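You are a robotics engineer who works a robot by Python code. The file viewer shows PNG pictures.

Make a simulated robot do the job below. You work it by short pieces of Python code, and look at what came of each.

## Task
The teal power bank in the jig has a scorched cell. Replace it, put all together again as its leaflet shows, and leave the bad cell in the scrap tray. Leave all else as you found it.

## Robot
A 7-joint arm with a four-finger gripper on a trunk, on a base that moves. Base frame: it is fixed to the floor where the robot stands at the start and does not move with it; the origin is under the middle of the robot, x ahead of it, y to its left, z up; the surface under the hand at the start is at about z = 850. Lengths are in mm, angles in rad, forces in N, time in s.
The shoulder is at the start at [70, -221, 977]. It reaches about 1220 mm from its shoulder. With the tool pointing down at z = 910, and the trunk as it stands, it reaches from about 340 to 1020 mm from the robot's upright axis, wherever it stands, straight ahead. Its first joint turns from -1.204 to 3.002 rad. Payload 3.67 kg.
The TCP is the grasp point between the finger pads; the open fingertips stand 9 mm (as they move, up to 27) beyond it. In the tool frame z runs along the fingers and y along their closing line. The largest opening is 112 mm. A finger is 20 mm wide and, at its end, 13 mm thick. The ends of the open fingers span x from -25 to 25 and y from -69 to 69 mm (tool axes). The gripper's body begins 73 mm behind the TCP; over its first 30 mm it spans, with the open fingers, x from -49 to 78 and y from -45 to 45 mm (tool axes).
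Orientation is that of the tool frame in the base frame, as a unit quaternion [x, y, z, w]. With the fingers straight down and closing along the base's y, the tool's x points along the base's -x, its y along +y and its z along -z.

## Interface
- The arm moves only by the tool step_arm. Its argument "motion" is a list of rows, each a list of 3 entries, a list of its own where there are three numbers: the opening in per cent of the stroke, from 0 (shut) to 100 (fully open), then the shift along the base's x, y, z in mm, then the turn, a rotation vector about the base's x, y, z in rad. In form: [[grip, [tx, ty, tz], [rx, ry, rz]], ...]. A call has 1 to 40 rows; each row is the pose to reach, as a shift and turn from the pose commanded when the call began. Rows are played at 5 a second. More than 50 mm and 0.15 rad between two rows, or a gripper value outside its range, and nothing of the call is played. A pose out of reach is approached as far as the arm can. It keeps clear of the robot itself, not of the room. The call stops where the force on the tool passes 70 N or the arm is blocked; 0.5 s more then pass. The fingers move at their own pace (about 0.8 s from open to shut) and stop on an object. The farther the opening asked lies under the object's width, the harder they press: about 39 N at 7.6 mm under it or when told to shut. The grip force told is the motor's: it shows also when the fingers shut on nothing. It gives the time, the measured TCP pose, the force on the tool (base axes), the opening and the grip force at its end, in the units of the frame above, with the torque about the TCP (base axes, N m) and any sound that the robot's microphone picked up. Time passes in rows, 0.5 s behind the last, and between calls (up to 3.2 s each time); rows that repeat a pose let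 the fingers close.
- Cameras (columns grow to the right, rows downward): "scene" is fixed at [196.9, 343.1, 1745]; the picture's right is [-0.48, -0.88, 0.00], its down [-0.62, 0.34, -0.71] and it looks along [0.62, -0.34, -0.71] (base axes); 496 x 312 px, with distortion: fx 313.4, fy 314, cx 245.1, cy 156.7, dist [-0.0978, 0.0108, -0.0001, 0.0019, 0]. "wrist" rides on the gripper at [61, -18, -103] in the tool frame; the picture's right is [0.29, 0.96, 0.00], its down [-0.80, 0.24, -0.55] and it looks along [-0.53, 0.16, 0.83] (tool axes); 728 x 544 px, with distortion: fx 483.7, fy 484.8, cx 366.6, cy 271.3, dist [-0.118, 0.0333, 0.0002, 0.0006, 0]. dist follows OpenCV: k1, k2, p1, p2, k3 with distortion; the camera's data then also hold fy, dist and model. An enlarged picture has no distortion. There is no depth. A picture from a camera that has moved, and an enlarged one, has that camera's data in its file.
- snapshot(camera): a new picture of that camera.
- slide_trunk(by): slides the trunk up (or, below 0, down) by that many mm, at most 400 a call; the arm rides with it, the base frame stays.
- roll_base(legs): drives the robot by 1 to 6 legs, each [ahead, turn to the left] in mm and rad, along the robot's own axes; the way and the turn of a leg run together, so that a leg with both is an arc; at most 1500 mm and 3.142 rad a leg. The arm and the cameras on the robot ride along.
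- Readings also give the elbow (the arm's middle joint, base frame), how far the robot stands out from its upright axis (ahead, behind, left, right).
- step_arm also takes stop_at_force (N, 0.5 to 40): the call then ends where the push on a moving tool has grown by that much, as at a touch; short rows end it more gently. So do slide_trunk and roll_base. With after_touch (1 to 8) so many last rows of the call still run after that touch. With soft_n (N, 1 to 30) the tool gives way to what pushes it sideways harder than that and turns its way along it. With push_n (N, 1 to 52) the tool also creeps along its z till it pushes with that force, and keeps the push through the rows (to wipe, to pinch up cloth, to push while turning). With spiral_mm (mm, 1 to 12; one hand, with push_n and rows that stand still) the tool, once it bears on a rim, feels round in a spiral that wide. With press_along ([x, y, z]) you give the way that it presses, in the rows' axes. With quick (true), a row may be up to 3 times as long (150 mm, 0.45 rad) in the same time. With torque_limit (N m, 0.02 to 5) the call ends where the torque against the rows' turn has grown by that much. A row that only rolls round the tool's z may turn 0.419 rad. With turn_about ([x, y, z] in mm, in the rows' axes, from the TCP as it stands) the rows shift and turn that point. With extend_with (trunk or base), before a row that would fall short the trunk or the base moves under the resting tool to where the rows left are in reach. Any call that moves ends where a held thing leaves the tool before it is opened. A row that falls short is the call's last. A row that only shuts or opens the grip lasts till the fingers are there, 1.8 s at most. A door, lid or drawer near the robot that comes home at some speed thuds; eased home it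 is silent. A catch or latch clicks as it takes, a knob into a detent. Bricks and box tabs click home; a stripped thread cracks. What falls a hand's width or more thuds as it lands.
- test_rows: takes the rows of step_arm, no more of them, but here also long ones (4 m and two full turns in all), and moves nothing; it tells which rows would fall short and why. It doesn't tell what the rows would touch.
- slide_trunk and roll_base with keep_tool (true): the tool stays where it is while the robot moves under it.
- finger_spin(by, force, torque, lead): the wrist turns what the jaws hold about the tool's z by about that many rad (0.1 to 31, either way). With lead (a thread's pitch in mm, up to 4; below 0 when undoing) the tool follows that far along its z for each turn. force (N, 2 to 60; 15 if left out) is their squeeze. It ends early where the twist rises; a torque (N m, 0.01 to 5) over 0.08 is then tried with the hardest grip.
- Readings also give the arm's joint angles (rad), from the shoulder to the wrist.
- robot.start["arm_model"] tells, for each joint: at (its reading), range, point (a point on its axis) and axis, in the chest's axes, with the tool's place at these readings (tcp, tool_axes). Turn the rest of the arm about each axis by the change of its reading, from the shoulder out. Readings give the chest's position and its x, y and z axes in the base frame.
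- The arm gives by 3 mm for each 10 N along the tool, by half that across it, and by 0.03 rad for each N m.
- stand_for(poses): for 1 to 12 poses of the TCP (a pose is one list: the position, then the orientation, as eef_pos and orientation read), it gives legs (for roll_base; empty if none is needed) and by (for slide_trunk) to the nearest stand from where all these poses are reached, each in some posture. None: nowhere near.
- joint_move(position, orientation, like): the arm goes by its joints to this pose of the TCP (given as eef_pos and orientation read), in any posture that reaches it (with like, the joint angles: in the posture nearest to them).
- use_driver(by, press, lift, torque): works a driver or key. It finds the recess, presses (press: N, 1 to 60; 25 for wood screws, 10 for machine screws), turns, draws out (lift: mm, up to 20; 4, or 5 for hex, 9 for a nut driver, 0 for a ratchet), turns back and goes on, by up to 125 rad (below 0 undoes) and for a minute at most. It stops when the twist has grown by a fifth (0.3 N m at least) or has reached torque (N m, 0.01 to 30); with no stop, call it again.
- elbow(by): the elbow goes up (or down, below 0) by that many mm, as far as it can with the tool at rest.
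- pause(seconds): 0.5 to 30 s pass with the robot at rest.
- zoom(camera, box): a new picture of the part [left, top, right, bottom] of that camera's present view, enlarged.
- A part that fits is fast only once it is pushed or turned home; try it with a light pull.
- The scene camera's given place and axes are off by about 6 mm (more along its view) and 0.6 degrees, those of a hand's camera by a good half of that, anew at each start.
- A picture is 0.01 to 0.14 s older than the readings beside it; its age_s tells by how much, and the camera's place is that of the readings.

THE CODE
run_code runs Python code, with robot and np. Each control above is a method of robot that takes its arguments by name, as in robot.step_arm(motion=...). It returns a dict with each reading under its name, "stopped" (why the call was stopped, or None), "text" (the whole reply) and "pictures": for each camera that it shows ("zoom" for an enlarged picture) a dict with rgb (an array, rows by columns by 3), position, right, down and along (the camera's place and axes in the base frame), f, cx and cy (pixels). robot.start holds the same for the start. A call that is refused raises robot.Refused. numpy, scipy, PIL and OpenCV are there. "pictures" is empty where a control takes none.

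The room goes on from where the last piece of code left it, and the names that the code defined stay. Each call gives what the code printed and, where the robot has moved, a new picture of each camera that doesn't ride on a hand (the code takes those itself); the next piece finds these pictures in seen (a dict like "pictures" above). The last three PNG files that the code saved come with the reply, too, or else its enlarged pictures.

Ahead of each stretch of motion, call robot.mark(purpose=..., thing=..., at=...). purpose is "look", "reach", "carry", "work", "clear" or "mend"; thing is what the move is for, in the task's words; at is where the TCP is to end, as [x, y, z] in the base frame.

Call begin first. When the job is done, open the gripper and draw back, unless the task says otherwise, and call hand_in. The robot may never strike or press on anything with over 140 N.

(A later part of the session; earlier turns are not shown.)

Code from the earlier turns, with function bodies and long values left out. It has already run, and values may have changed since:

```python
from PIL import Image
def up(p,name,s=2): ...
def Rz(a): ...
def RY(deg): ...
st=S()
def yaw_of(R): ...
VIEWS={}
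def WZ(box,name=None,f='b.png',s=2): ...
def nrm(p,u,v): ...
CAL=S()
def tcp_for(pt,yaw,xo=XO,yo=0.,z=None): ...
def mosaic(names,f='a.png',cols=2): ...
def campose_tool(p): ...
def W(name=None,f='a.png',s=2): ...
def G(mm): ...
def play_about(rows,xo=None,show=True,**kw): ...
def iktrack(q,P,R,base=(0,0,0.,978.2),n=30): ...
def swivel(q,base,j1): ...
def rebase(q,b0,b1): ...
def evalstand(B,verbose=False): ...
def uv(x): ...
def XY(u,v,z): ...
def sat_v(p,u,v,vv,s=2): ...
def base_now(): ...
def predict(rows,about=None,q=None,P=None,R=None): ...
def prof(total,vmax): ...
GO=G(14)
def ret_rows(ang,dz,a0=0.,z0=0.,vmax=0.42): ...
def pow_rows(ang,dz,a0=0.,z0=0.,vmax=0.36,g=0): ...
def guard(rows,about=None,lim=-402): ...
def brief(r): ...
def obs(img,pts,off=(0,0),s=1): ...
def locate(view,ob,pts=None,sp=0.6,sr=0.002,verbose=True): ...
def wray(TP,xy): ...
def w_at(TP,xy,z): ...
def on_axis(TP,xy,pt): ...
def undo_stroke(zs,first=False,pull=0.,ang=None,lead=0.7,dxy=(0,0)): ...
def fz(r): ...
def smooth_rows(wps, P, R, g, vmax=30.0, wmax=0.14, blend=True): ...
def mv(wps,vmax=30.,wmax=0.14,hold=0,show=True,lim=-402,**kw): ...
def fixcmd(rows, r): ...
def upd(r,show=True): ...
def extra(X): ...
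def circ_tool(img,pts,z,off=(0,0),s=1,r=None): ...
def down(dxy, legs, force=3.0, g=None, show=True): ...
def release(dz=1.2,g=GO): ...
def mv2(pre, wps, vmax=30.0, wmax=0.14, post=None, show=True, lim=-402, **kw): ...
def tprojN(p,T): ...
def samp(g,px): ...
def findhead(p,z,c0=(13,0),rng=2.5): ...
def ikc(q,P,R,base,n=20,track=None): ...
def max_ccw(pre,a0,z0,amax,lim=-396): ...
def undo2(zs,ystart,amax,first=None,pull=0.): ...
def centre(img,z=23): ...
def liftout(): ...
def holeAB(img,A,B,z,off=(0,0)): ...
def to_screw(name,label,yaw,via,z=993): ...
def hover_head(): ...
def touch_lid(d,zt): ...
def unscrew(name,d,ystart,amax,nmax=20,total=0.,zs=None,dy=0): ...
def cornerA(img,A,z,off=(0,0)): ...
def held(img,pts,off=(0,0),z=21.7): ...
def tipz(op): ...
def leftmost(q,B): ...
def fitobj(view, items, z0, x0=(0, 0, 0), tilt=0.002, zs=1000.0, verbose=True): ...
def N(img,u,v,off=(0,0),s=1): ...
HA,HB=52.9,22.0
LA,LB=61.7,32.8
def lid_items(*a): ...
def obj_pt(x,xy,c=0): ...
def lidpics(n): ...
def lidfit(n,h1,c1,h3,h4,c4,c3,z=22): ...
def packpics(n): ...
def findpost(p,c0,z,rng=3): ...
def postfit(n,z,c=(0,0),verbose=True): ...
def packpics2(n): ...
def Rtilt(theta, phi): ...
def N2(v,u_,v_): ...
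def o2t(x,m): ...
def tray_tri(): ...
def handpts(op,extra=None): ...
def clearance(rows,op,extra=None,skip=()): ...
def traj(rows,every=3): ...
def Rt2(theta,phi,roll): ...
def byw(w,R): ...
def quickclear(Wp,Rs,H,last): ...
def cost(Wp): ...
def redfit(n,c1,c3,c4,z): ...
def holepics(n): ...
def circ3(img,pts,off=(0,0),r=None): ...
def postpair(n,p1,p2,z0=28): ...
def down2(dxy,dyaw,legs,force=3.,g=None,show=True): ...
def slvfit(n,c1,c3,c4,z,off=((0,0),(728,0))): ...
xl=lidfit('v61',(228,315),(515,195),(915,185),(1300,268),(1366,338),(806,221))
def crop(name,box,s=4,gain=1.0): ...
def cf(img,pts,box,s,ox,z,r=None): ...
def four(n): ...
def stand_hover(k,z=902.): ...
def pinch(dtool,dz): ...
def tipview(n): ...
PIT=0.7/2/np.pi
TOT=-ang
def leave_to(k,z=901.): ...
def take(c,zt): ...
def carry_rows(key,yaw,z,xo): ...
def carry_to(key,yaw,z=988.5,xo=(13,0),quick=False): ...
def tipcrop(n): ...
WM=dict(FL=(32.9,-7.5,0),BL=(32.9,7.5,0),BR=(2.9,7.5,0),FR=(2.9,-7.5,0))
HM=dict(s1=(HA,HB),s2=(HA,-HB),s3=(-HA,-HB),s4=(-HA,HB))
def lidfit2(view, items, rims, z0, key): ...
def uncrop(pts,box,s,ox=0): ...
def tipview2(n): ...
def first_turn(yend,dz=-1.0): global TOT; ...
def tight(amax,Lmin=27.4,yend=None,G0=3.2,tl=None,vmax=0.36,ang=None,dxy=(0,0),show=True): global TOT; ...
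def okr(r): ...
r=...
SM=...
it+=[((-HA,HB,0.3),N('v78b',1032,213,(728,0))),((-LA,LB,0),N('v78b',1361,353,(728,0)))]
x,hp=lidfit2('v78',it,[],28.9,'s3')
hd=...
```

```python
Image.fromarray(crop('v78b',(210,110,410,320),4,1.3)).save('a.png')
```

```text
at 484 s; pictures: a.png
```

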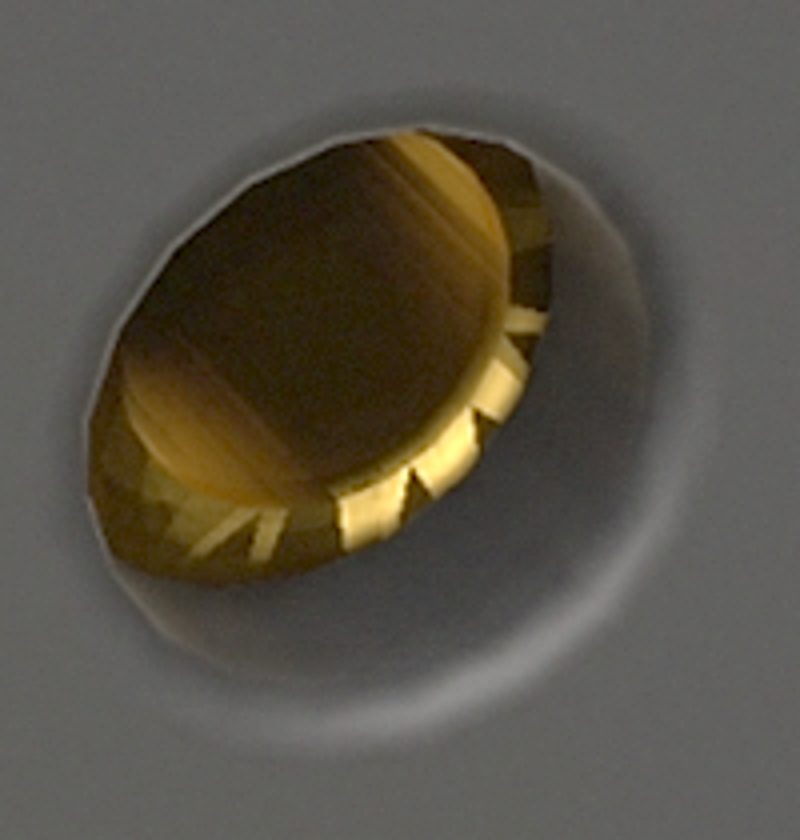

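```python
bo=[(415,131),(465,162),(500,215),(510,280),(495,345),(455,410),(400,462),(330,495),(260,505),(190,485),(145,445),(124,385)]
ri=[(420,126),(510,142),(580,185),(630,255),(650,340),(85,420),(122,330),(175,248),(250,180),(335,140),(87,490),(110,570),(165,635)]
def headz(img,pts,box,s,ox,other,z0=22):
    return [(z,round(np.linalg.norm(cf(img,pts,box,s,ox,z)[0][:2]-other),2)) for z in (z0-1,z0,z0+1)]
for L in (28,29,30):
    b=cf('v78b',bo,(210,110),4,0,L+3.7)[0]; h_=cf('v78b',ri,(210,110),4,0,L+0.3)[0]
    print(L,b.round(2),h_.round(2),'post-hole in lid',(Rz(-x[3])@np.r_[b[:2]-h_[:2],0])[:2].round(2),headz('v78a',hd,(270,280),5,0,b[:2]))
```

```text
28 [38.91 35.87  1.77] [38.85 35.41  2.5 ] post-hole in lid [-0.21  0.41] [(21, np.float64(43.68)), (22, np.float64(43.79)), (23, np.float64(43.9))]
29 [38.73 36.27  1.79] [38.67 35.82  2.52] post-hole in lid [-0.2   0.41] [(21, np.float64(43.91)), (22, np.float64(44.02)), (23, np.float64(44.13))]
30 [38.55 36.67  1.8 ] [38.49 36.23  2.54] post-hole in lid [-0.19  0.4 ] [(21, np.float64(44.15)), (22, np.float64(44.25)), (23, np.float64(44.36))]
at 484 s; pictures: none, as the robot has not moved
```

```python
for i in range(4):
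    r=tight(2.6,Lmin=28.6)
    if not okr(r): print('CHECK'); break
def s3view(n):
    W(n,None); WZ([345,140,425,200],n+'a',None); WZ([490,100,580,168],n+'b',None); WZ([360,0,500,105],n+'c',None)
    top=np.hstack([crop(n+'a',(270,280,430,470),4,1.3),np.pad(crop(n+'b',(210,110,410,300),4,1.3),((0,0),(0,16),(0,0)))])
    bot=np.hstack([crop(n+'c',(0,0,728,543),1,1.3),crop(n+'b',(0,0,728,543),1,1.3)])
    Image.fromarray(np.vstack([top,bot])).save('a.png')
s3view('v79')
```

```text
a 2.5 b 2.5 tot 11.1 L 28.3 t 489.3 z 979.8 F [0.4, -3.4, 1.1] T [-0.04, -0.01, 0.01] op 6.1 ev -219 [] None
a 2.6 b 2.6 tot 13.7 L 28.3 t 494.4 z 979.7 F [-0.3, -1.9, 1.3] T [-0.03, -0.03, -0.01] op 6.8 ev -214 [] None
a 2.6 b 2.6 tot 16.3 L 28.3 t 499.5 z 979.5 F [0.2, -2.3, 0.3] T [-0.05, -0.03, -0.02] op 5.9 ev -214 [] None
STOPPED: command pose needs care
a 2.4 b 2.4 tot 18.7 L 28.3 t 503.1 z 982.3 F [0.4, -0.4, 0.2] T [0.06, 0.04, -0.01] op 0.0 ev -375 [] stopped in row 14: the held thing left the tool; the commanded pose is now the measured one
CHECK
at 503 s; pictures: scene, a.png
```

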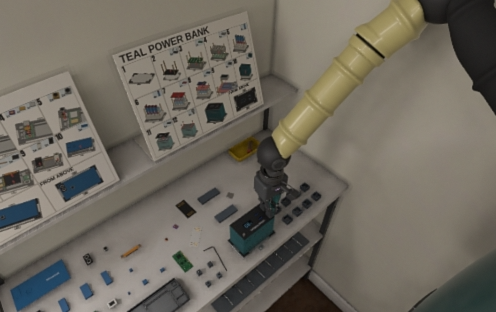

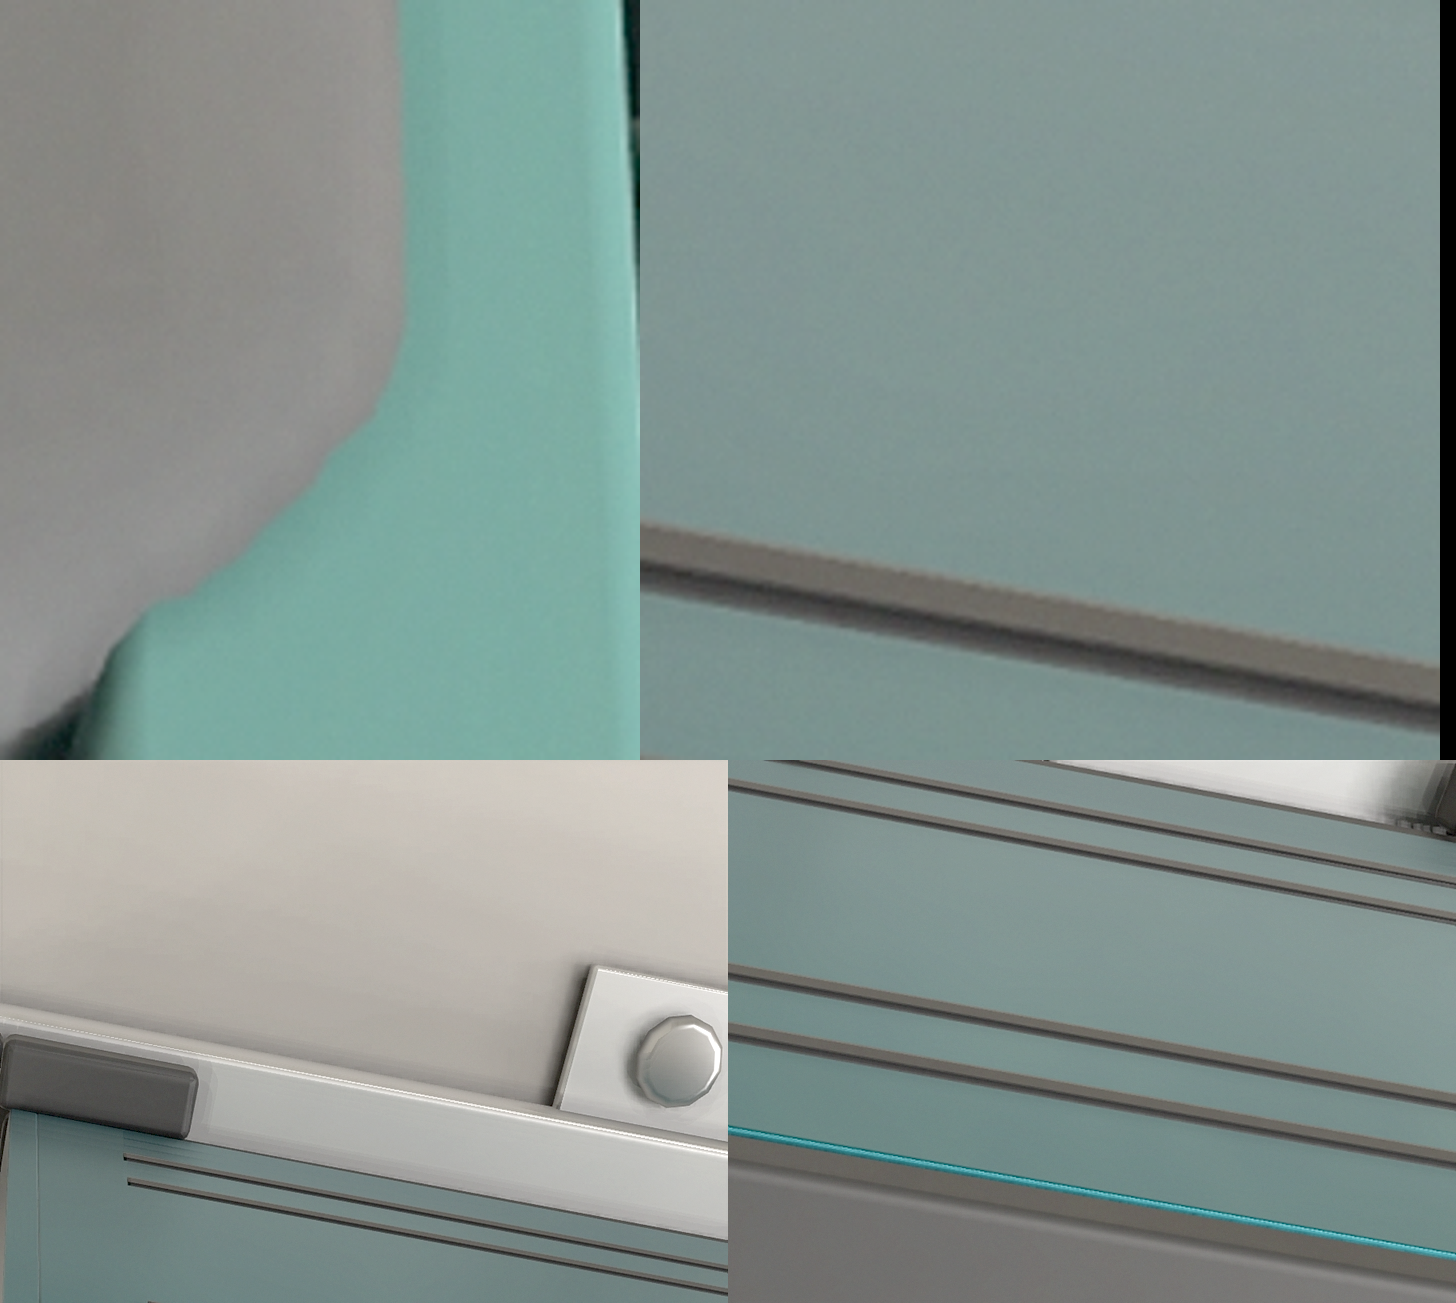

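```python
print(st.P,yaw_of(st.R),campose_tool(VIEWS['v79'])[0],st.CP,yaw_of(st.CR),st.r['joint angles'])
up(VIEWS['v79'],'b.png',2)
```

```text
[639.1   9.8 982.3] 6.188116117834222 [639.29023301  11.08131466 980.54955544] [619.79812727  -2.85477107 980.0570606 ] -112.0 [2.082, 0.12, 0.595, 1.92, -1.175, -0.616, 1.218]
at 503 s; pictures: b.png
```

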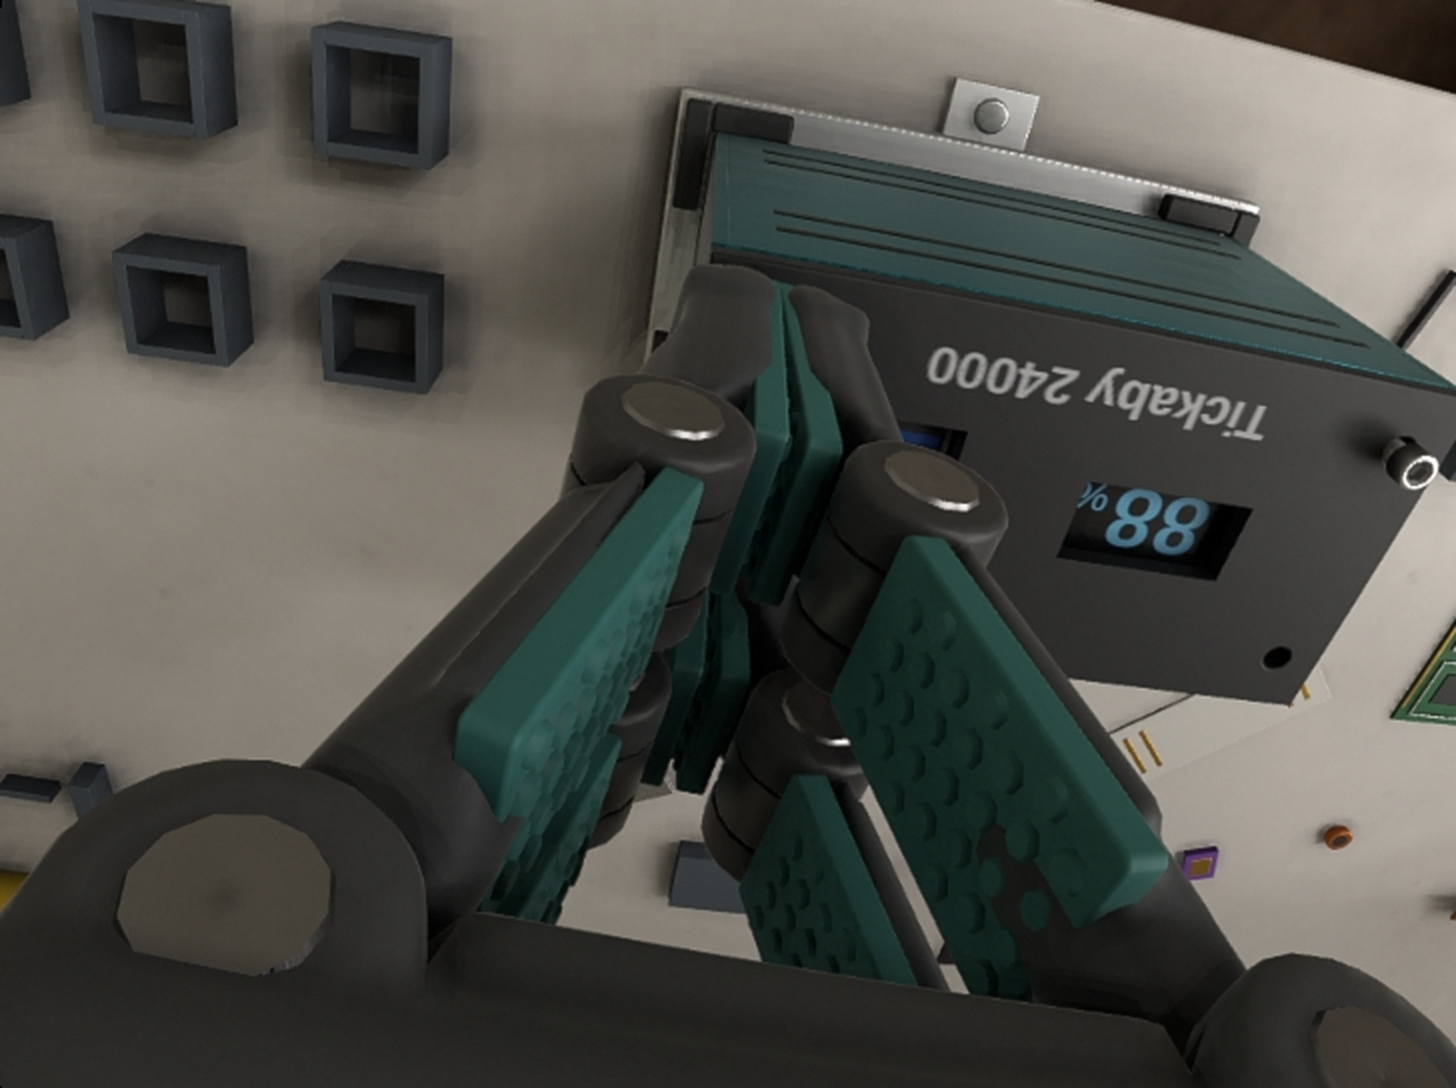

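```python
WZ([520,225,640,315],'v79d',None); WZ([600,295,690,363],'v79e',None)
Image.fromarray(np.hstack([crop('v79d',(0,0,728,543),1,1.3),crop('v79e',(0,0,728,543),1,1.3)])).save('a.png')
```

```text
at 503 s; pictures: a.png
```

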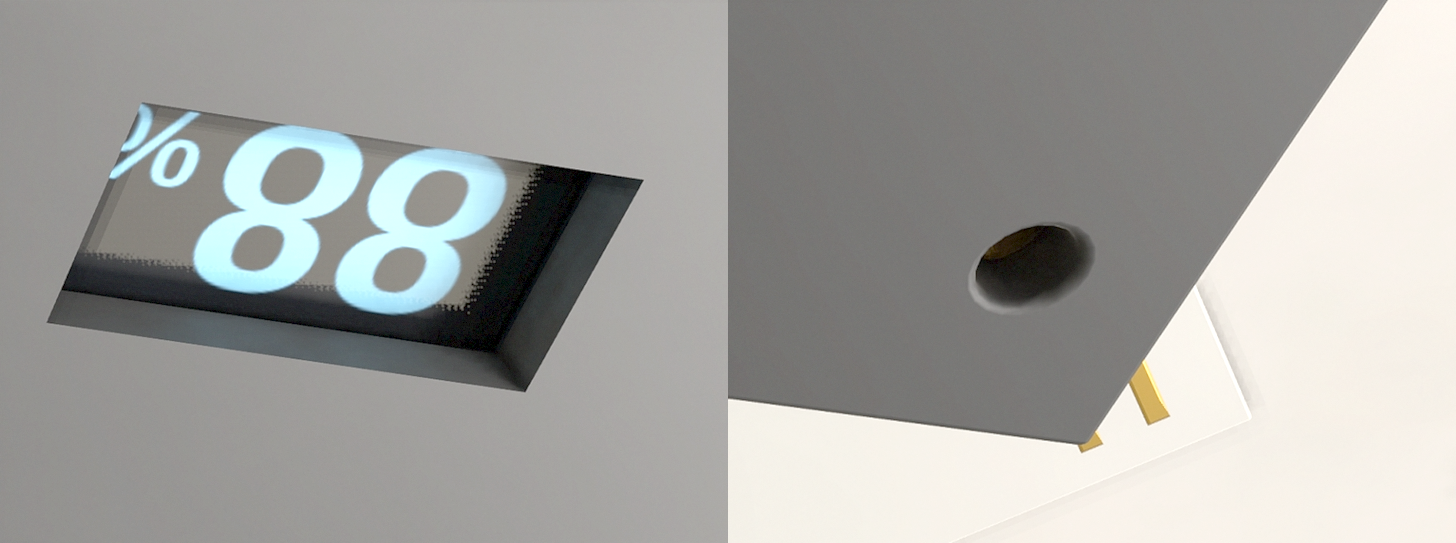

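```python
it=[(WM[k],N('v79d',*p)) for k,p in dict(FR=(141,102),FL=(644,180),BL=(525,392),BR=(47,322)).items()]+[((HA,HB,0.15),N('v79e',1032,267,(728,0))),((LA,LB,0),N('v79e',1087,445,(728,0)))]
x,hp=lidfit2('v79',it,[],30,'s3')
TOT-=2.4-0.3
st.CR=RY(yaw_of(st.R)); st.yaw=yaw_of(st.R); st.CP=np.mean([st.P,campose_tool(VIEWS['v79'])[0]],0)
robot.mark(purpose='mend',thing='screw',at=(st.CP+[0,0,-3]).tolist())
rows=[[G(7),[0,0,0.6],[0,0,0]],[GO,[0,0,0.6],[0,0,0]]]
r=robot.step_arm(motion=rows); upd(r); st.CP=st.CP+rows[-1][1]; st.g=GO
W('v80',None); WZ([315,115,455,225],'v80a',None); WZ([520,225,640,315],'v80d',None); WZ([600,295,690,363],'v80e',None)
mosaic(['v80d','v80e','v80a','v80'])
```

```text
hole in tool [14.29  1.1  30.64] turn vs nominal 29.90 res [ 0.4  0.2 -0.2 -0.4  0.3 -0.2 -0.2  0.2 -0.8 -0.6  0.6  0.9  0.   0.2
  0.6]
t 504.1 P [638.   11.3 982.5] yaw 6.07 F [0.8, 0.3, 0.1] T [-0.02, 0.02, 0.03] op 14.2 gf 0.2 stop: None []
at 504 s; pictures: scene, a.png
```

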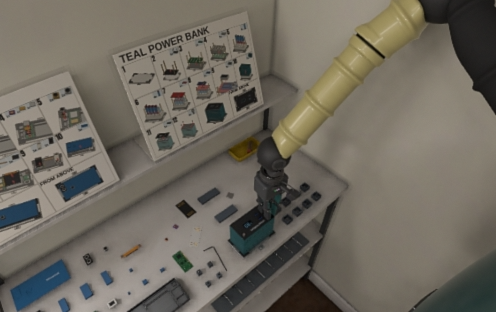

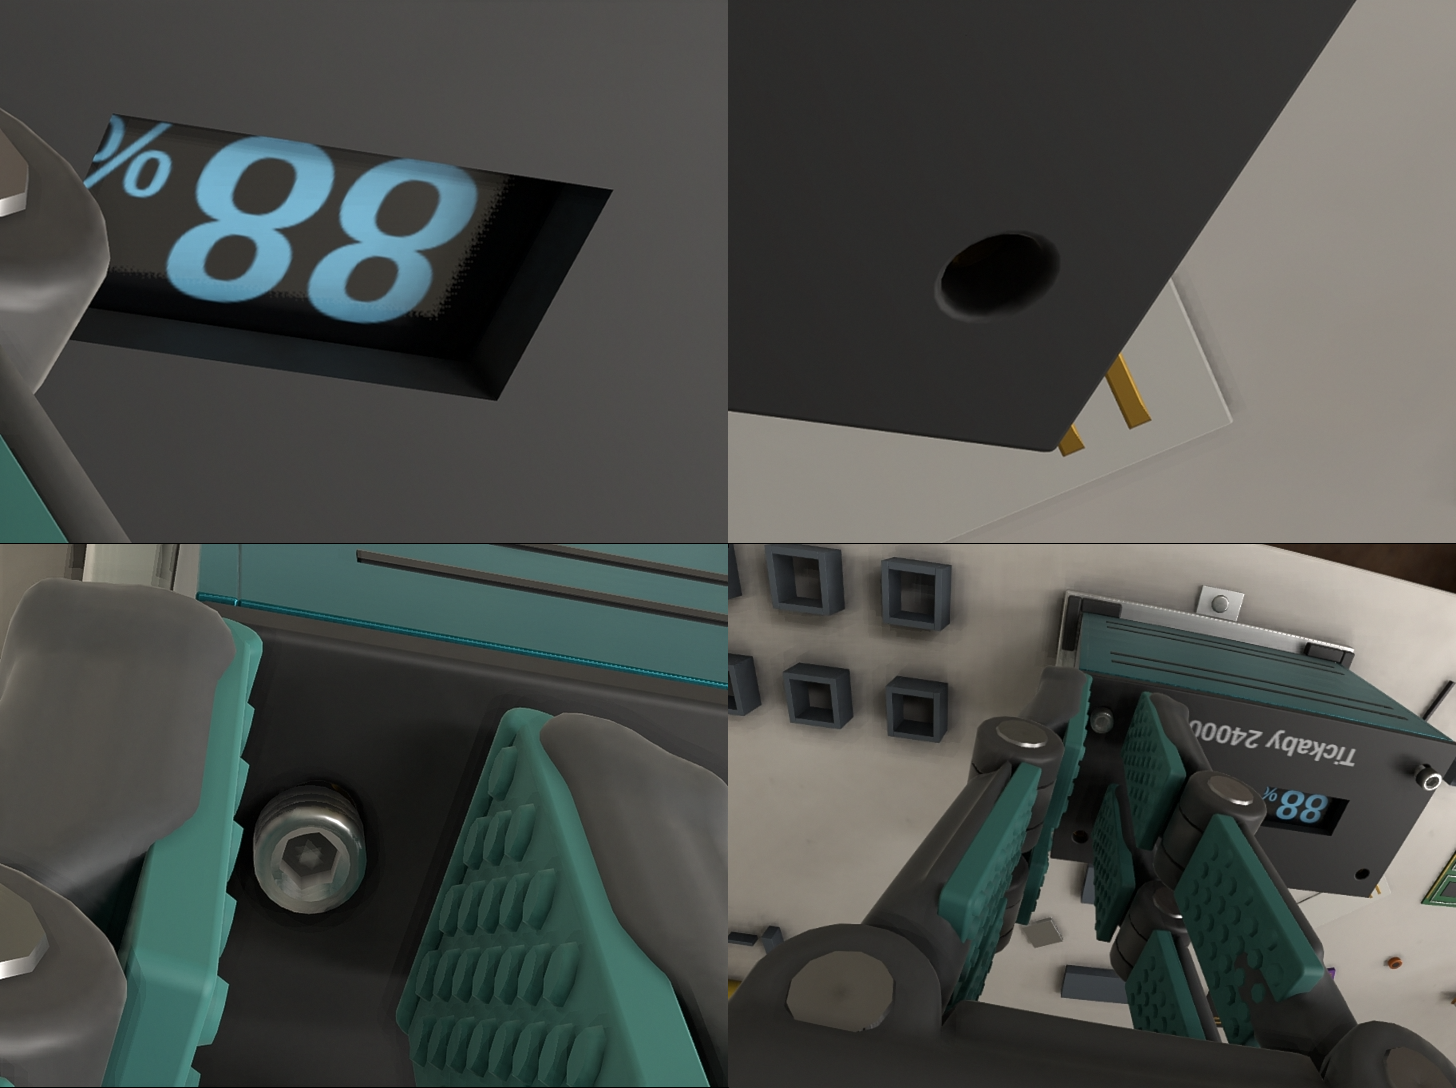

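```python
WZ([310,260,400,328],'v80f',None); WZ([645,200,728,262],'v80g',None)
Image.fromarray(np.hstack([crop('v80f',(0,0,728,543),1,1.3),crop('v80g',(0,0,728,543),1,1.3)])).save('a.png')
```

```text
at 504 s; pictures: a.png
```

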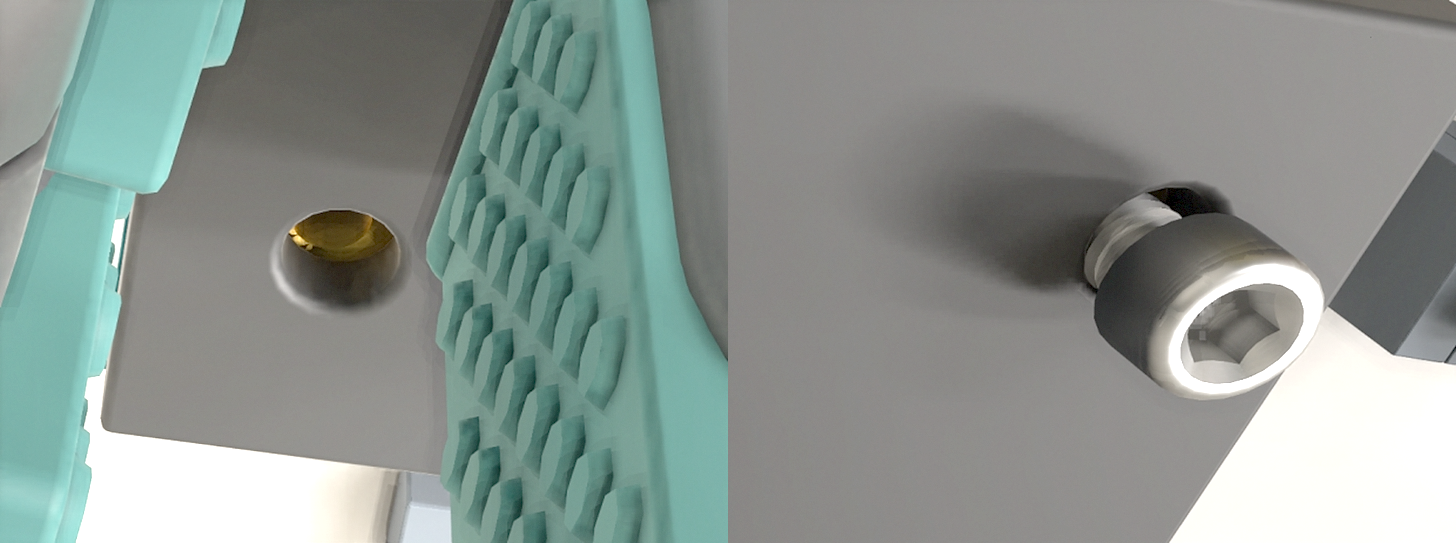

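```python
it=[(WM[k],N('v80d',*p)) for k,p in dict(FR=(112,113),FL=(613,190),BL=(497,401)).items()]+[((HA,HB,0.15),N('v80e',997,277,(728,0))),((LA,LB,0),N('v80e',1053,454,(728,0))),((-HA,HB,0.15),N('v80f',340,258)),((-LA,LB,0),N('v80f',101,430))]
x,hp=lidfit2('v80',it,[],31.5,'s3')
for z in (25,26,27):
    c,s,_=findhead(VIEWS['v80a'],z); print(z,c,round(s,2),'in lid',(Rz(-x[3])@(np.r_[c,z]-x[:3]))[:2].round(2)-HM['s3'],'height',round(hp[2]-z,1))
for hh in (6,7,8): print('s2 head',hh,obj_pt(x,N('v80g',1242,333,(728,0)),-hh)[:2]-HM['s2'])
print(st.CP)
```

```text
hole in tool [13.39 -0.31 30.37] turn vs nominal -0.01 res [-0.3 -0.6  0.4 -0.5 -0.2 -0.2 -0.9 -0.3  0.4  1.3  0.1 -0.   0.4  0.4
  0.2  0.6 -0.5]
25 [12.875 -0.72 ] 0.54 in lid [-0.47  0.47] height 5.4
26 [12.47  -0.595] 0.56 in lid [-0.39  0.88] height 4.4
27 [12.065 -0.44 ] 0.56 in lid [-0.28  1.3 ] height 3.4
s2 head 6 [0.13200292 0.66203452]
s2 head 7 [-0.8053195   0.25375897]
s2 head 8 [-1.74264191 -0.15451658]
[639.1951165   10.44065733 982.02477772]
at 504 s; pictures: none, as the robot has not moved
```

```python
d=st.CR@np.array([-0.15,-0.55,0])
r=down(d[:2],[(3.1,1.1)],force=2.5,g=G(12))
WZ([315,115,455,225],'ta',None); WZ([520,225,640,315],'tb',None); mosaic(['ta','tb'])
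print(findhead(VIEWS['ta'],22)[:2])
```

```text
t 505.1 P [639.    9.9 980.4] yaw 6.07 F [-0.4, -0.7, 0.2] T [0.01, 0.02, 0.04] op 11.6 gf 0.1 stop: None []
(array([13.595, -0.375]), np.float64(0.5667991671262882))
at 505 s; pictures: scene, a.png
```

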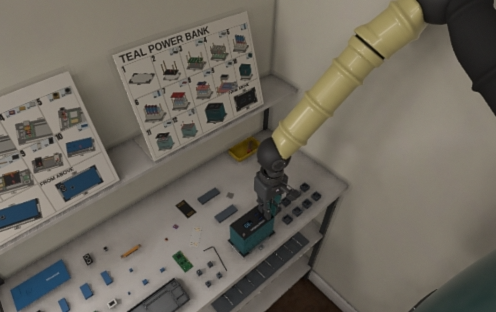

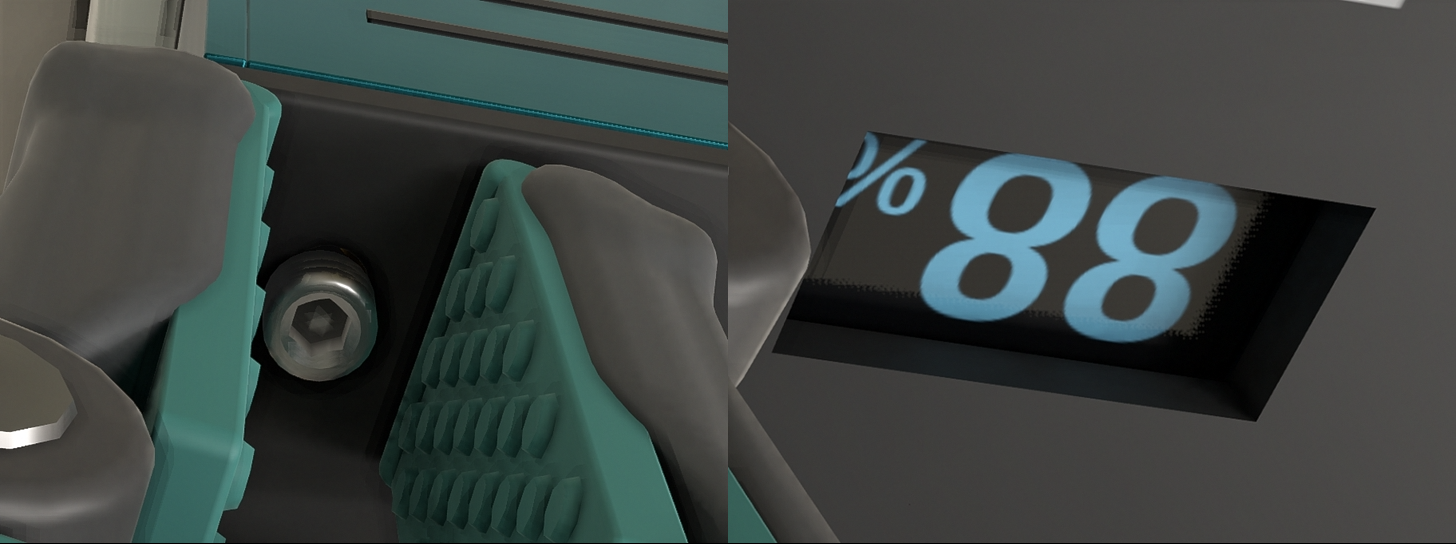

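```python
W('v81',None)
px=findhead(VIEWS['ta'],22)[2]
it=[(WM[k],N('tb',*p,(728,0))) for k,p in dict(FR=(866,131),FL=(1376,209),BL=(1257,421),BR=(772,352)).items()]+[((-HA-0.47,-HB+0.47,-5.4),nrm(VIEWS['ta'],*px))]
x,hp=lidfit2('v81',it,[],27.5,'s3'); print(o2t(x,(-HA-0.47,-HB+0.47,-5.4)))
```

```text
hole in tool [13.95  0.07 27.68] turn vs nominal -0.01 res [ 0.4 -0.6  0.6 -0.5 -0.3  0.7 -1.1  0.   0.2  0.4 -0.1 -0.1  0.3]
[13.44712947 -0.31399173 22.27302441]
at 505 s; pictures: none, as the robot has not moved
```

```python
GR=G(12)
def power(b,dxy=(0,0),comp=0.25):
    global TOT
    rows=[[0,[dxy[0],dxy[1],0],[0,0,0]]]*2+[[0,[dxy[0],dxy[1],(comp-PIT)*b*s],[0,0,-b*s]] for s in prof(b,0.36)]
    guard(rows,st.CR@[st.xo,0,0])
    r=play_about(rows,xo=st.xo,quick=True,show=False); st.yaw-=np.degrees(b); st.L+=rows[-1][1][2]; TOT+=b
    print('b %.1f tot %.1f'%(b,TOT),end=' '); brief(r); return r
def tight(amax,Lmin=26.4,G0=3.3,comp=0.25,vmax=0.36,ang=None,b=None,dxy=(0,0),hold=0,**kw):
    global TOT
    gh=max(0,G0-PIT*TOT); L=max(25.9+gh,Lmin); dz=L-st.L
    a=max_ccw([],0,0,amax) if ang is None else ang
    b=a if b is None else b; up0=0.5
    rows=[[GR,[0,0,up0],[0,0,0]]]*2+[[GR,[dxy[0]*s,dxy[1]*s,up0+(dz-up0)*s],[0,0,a*s]] for s in prof(a,0.42)]
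    rows+=[[GR,[dxy[0],dxy[1],dz],[0,0,a]]]+[[0,[dxy[0],dxy[1],dz],[0,0,a]]]*2+[[0,[dxy[0],dxy[1],dz+(comp-PIT)*b*s],[0,0,a-b*s]] for s in prof(b,vmax)]
    rows+=[rows[-1]]*hold
    guard(rows,st.CR@[st.xo,0,0])
    r=play_about(rows,xo=st.xo,quick=True,show=False,**kw)
    if not r['stopped']: st.yaw+=np.degrees(a-b); st.L+=rows[-1][1][2]; TOT+=b
    print('a %.1f b %.1f tot %.1f Lp %.1f'%(a,b,TOT,L),end=' '); brief(r)
    return r
robot.mark(purpose='work',thing='screw',at=tcp_for(CAL.pts['s3'],-112,z=978).tolist())
st.xo=13.4; st.L=27.68
d=st.CR@np.array([0,-0.25,0])
r=power(np.radians(st.yaw+112),d[:2])
for i in range(3):
    if not okr(r): print('CHECK'); break
    r=tight(2.6)
s3view('v82')
```

```text
b 2.1 tot 18.6 t 507.4 z 980.2 F [-1.0, -2.6, -0.2] T [-0.04, 0.02, 0.0] op 5.8 ev -218 [] None
a 2.5 b 2.5 tot 21.1 Lp 27.1 t 512.7 z 980.7 F [-2.0, 0.4, -0.2] T [0.03, 0.04, -0.02] op 6.1 ev -211 [] None
a 2.6 b 2.6 tot 23.7 Lp 26.8 t 518.0 z 980.4 F [-0.9, 0.7, 0.4] T [-0.01, 0.02, 0.04] op 6.8 ev -216 [] None
a 2.4 b 2.4 tot 26.1 Lp 26.6 t 522.8 z 977.8 F [-0.3, -1.9, 1.4] T [0.03, 0.01, -0.03] op 6.2 ev -210 [] None
at 523 s; pictures: scene, a.png
```

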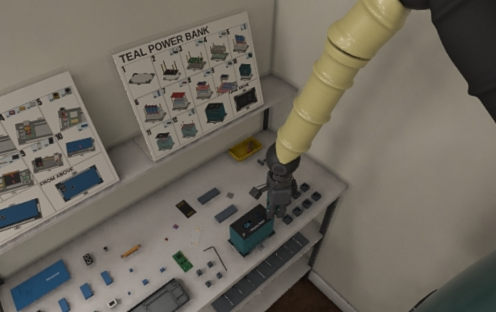

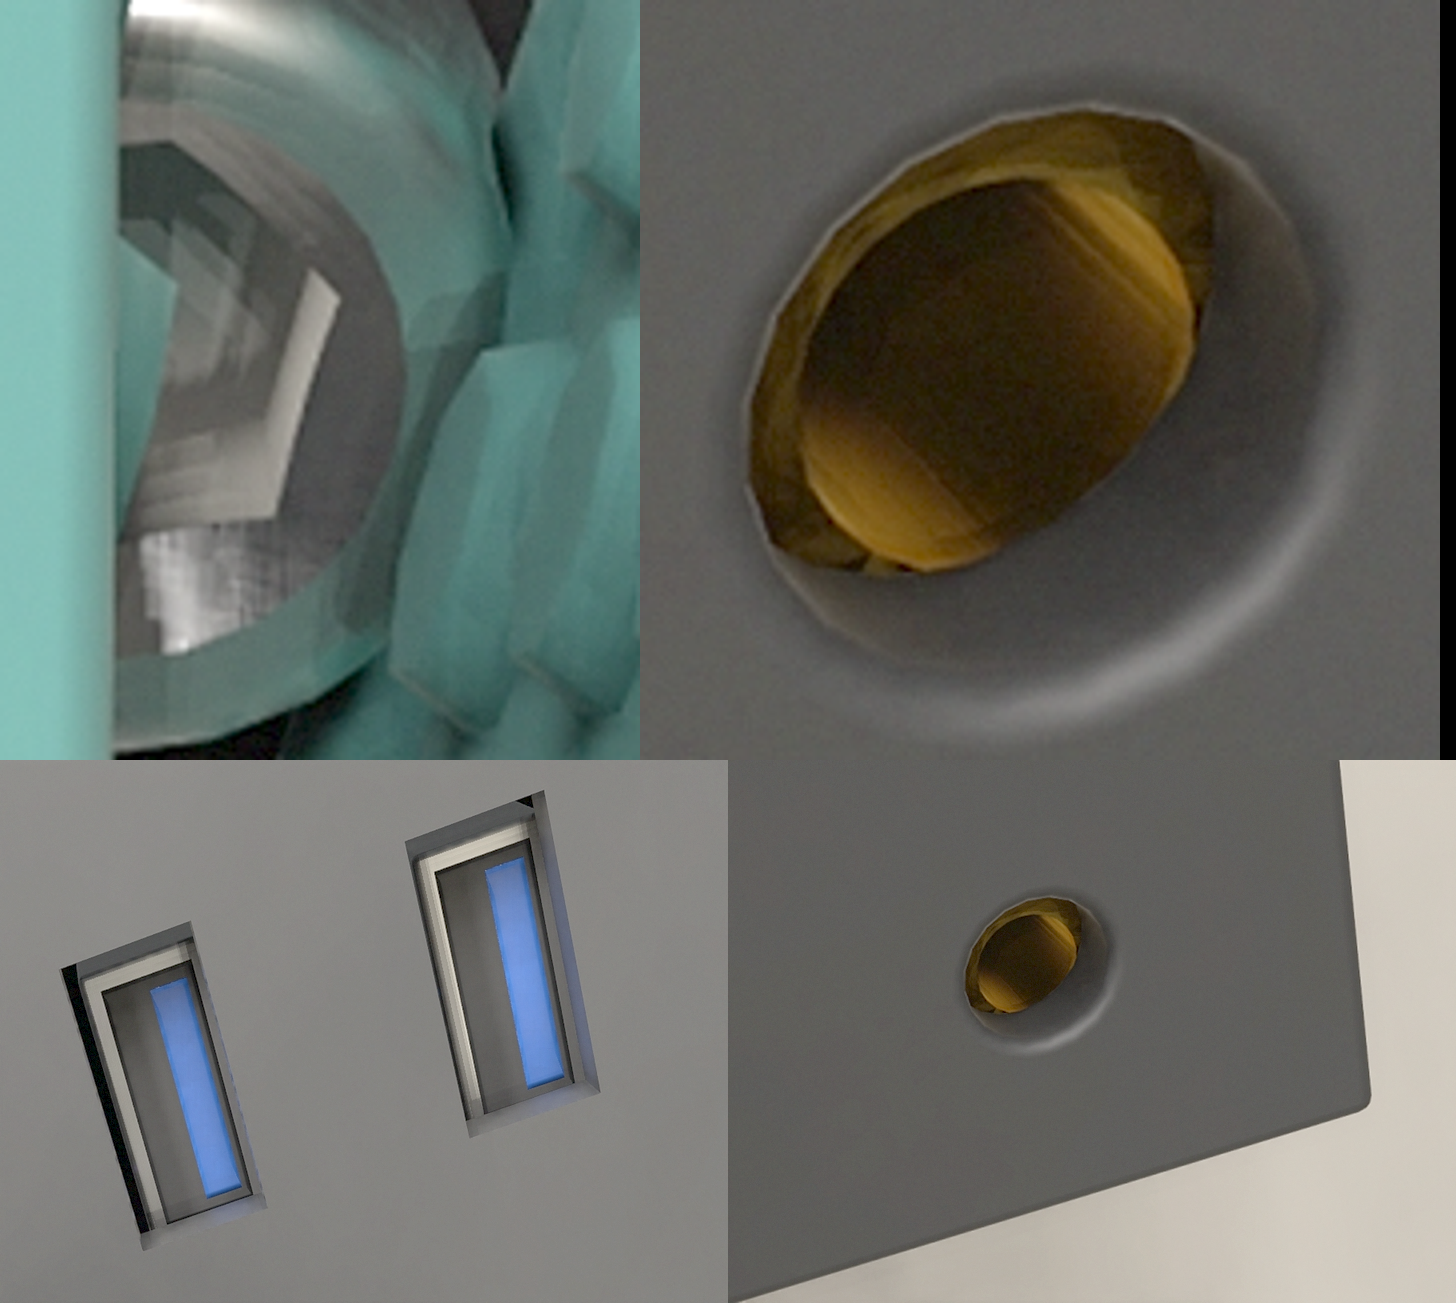

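```python
it=[(SM[k],N('v82c',*p,(0,760))) for k,p in dict(f1=(60,969),f2=(191,921),f3=(267,1207),f4=(142,1251),b1=(404,841),b2=(545,790),b3=(601,1092),b4=(470,1138)).items()]
it+=[((-LA,LB,0),N('v82b',1372,1107,(728,760)))]
ri=[(1090,103),(1180,118),(1255,168),(1305,240),(1320,320),(745,410),(775,315),(830,232),(910,162),(1000,117),(747,490),(770,555),(830,625)]
bo=[(1040,180),(1100,188),(1160,230),(1190,290),(1192,345),(803,420),(805,350),(840,280),(900,220),(970,187),(815,490),(860,548),(930,570)]
x,hp=lidfit2('v82',it,[('s4','v82b',uncrop(ri,(210,110),4,640))],27,'s3')
L=hp[2]
b=cf('v82b',bo,(210,110),4,640,L+3.7)[0]; h_=cf('v82b',ri,(210,110),4,640,L+0.3)[0]
print(L,b.round(2),h_.round(2),'post-hole in lid',(Rz(-x[3])@np.r_[b[:2]-h_[:2],0])[:2].round(2))
hd=[(130,112),(200,108),(290,150),(355,215),(395,300),(405,390),(390,480),(350,550),(290,600),(200,648),(130,660)]
print(headz('v82a',hd,(270,280),4,0,b[:2]))
for z in (22,23): 
    c=cf('v82a',hd,(270,280),4,0,z)[0]; print(z,c.round(2),'in lid',(Rz(-x[3])@(np.r_[c[:2],z]-x[:3]))[:2].round(2)-HM['s3'])
```

```text
hole in tool [14.29 -1.26 26.36] turn vs nominal 0.08 res [-1.8  0.2  0.8 -0.6  0.6 -0.3 -0.9 -0.8  0.2  1.2  0.9  0.5  0.5  0.5
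 -1.5  0.2 -0.4 -0.1  0.2  0.6  0.5  0.9  0.7  0.9  0.2 -0.3 -0.4  0.
  1.1  1.2  1.2 -0.1 -0.2 -0.4]
26.356313592915804 [38.78 35.86  1.79] [39.36 34.87  2.52] post-hole in lid [-1.04  0.48]
[(21, np.float64(43.63)), (22, np.float64(43.74)), (23, np.float64(43.85))]
22 [13.68  0.04  2.27] in lid [-1.24  0.72]
23 [13.29  0.18  2.29] in lid [-1.65  0.61]
at 523 s; pictures: none, as the robot has not moved
```

```python
GR=G(11.5)
def ret(a,Lp,dxy=(0,0),lift=2.0):
    dz=Lp-st.L; top=max(lift,dz+1.5)
    rows=[[0,[0,0,0.7],[0,0,0]],[GR,[0,0,1.6],[0,0,0]]]
    ss=prof(a,0.42)
    rows+=[[GR,[dxy[0]*s,dxy[1]*s,top if i<len(ss)-1 else dz+0.6*(top-dz)],[0,0,a*s]] for i,s in enumerate(ss)]
    rows+=[[GR,[dxy[0],dxy[1],dz],[0,0,a]]]
    return rows
def do_ret(amax,Lp,dxy=(0,0),ang=None):
    a=max_ccw([],0,0,amax) if ang is None else ang
    rows=ret(a,Lp,dxy); guard(rows,st.CR@[st.xo,0,0])
    r=play_about(rows,xo=st.xo,quick=True,show=False); st.yaw+=np.degrees(a); st.L=Lp
    print('ret %.1f'%a,end=' '); brief(r); return r,a
def power(b,dxy=(0,0),comp=0.25,tl=None,vmax=0.36,closed=False):
    global TOT
    rows=([] if closed else [[0,[dxy[0],dxy[1],0],[0,0,0]]]*2)+[[0,[dxy[0],dxy[1],(comp-PIT)*b*s],[0,0,-b*s]] for s in prof(b,vmax)]
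    guard(rows,st.CR@[st.xo,0,0]); kw={} if tl is None else dict(torque_limit=tl)
    v=st.CR@np.array([st.xo,0,0]); y0=yaw_of(st.R)
    r=robot.step_arm(motion=rows,turn_about=v.tolist(),quick=True,**kw); upd(r,False); st.g=0
    bb=b if not r['stopped'] else np.radians((y0-yaw_of(st.R))%360)
    Rn=Rz(-bb); st.CP=st.CP+v+np.array([dxy[0],dxy[1],(comp-PIT)*bb])-Rn@v; st.CR=Rn@st.CR
    st.yaw-=np.degrees(bb); st.L+=(comp-PIT)*bb; TOT+=bb
    print('b %.2f tot %.1f'%(bb,TOT),end=' '); brief(r); return r
r,a=do_ret(2.6,26.6)
WZ([315,115,455,225],'ta',None); print(findhead(VIEWS['ta'],22.3)[:2])
r=power(min(a,2.4),tl=0.09)
s3view('v83')
```

```text
ret 2.5 t 525.4 z 979.4 F [0.3, 0.5, -0.2] T [-0.04, 0.02, 0.02] op 12.3 ev -387 [] None
(array([12.72,  0.  ]), np.float64(0.5344572529552234))
b 2.40 tot 28.5 t 528.1 z 977.9 F [1.1, 3.3, 0.0] T [0.04, -0.04, -0.02] op 6.0 ev -220 [] None
at 528 s; pictures: scene, a.png
```

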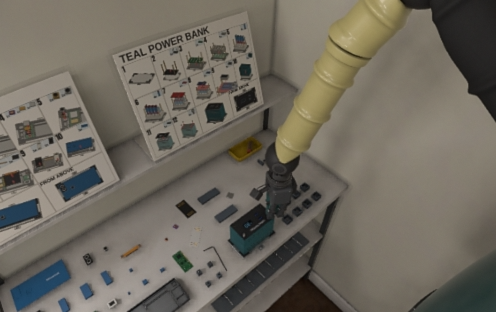

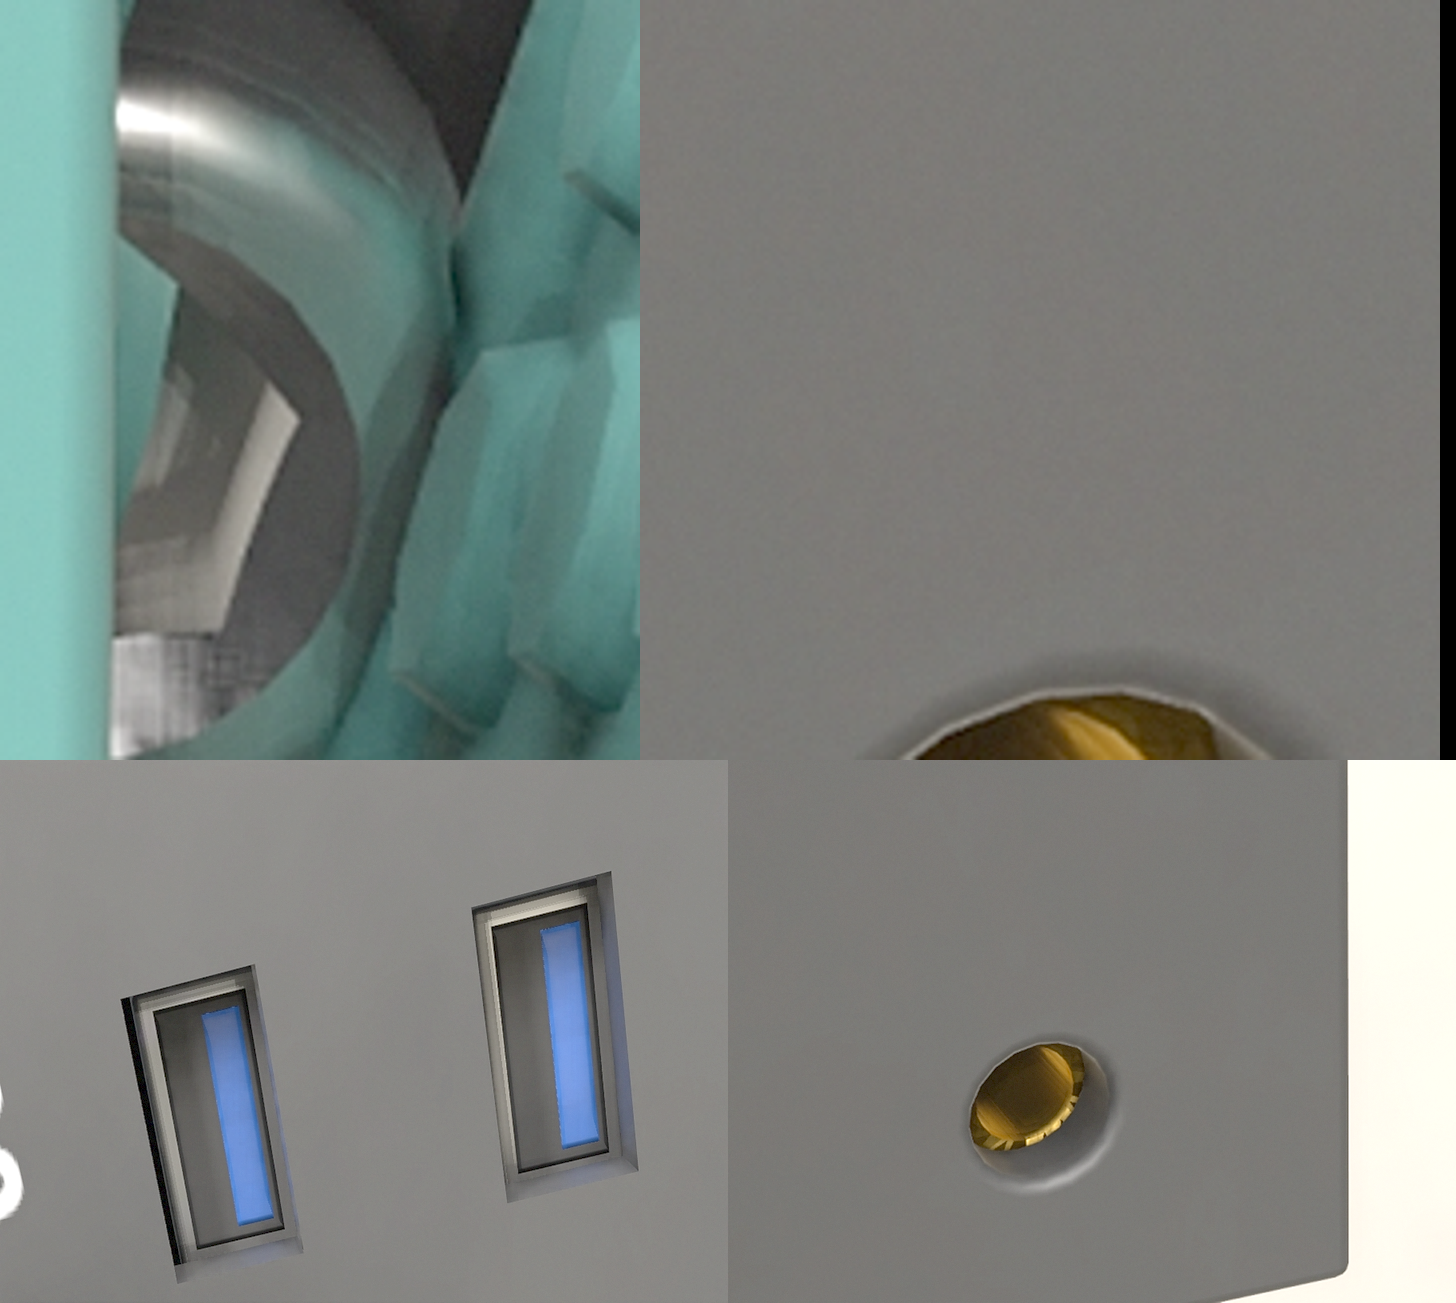

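```python
Image.fromarray(np.hstack([crop('v83a',(270,310,430,500),4,1.3),crop('v83b',(210,260,410,450),4,1.3)])).save('a.png')
```

```text
at 528 s; pictures: a.png
```

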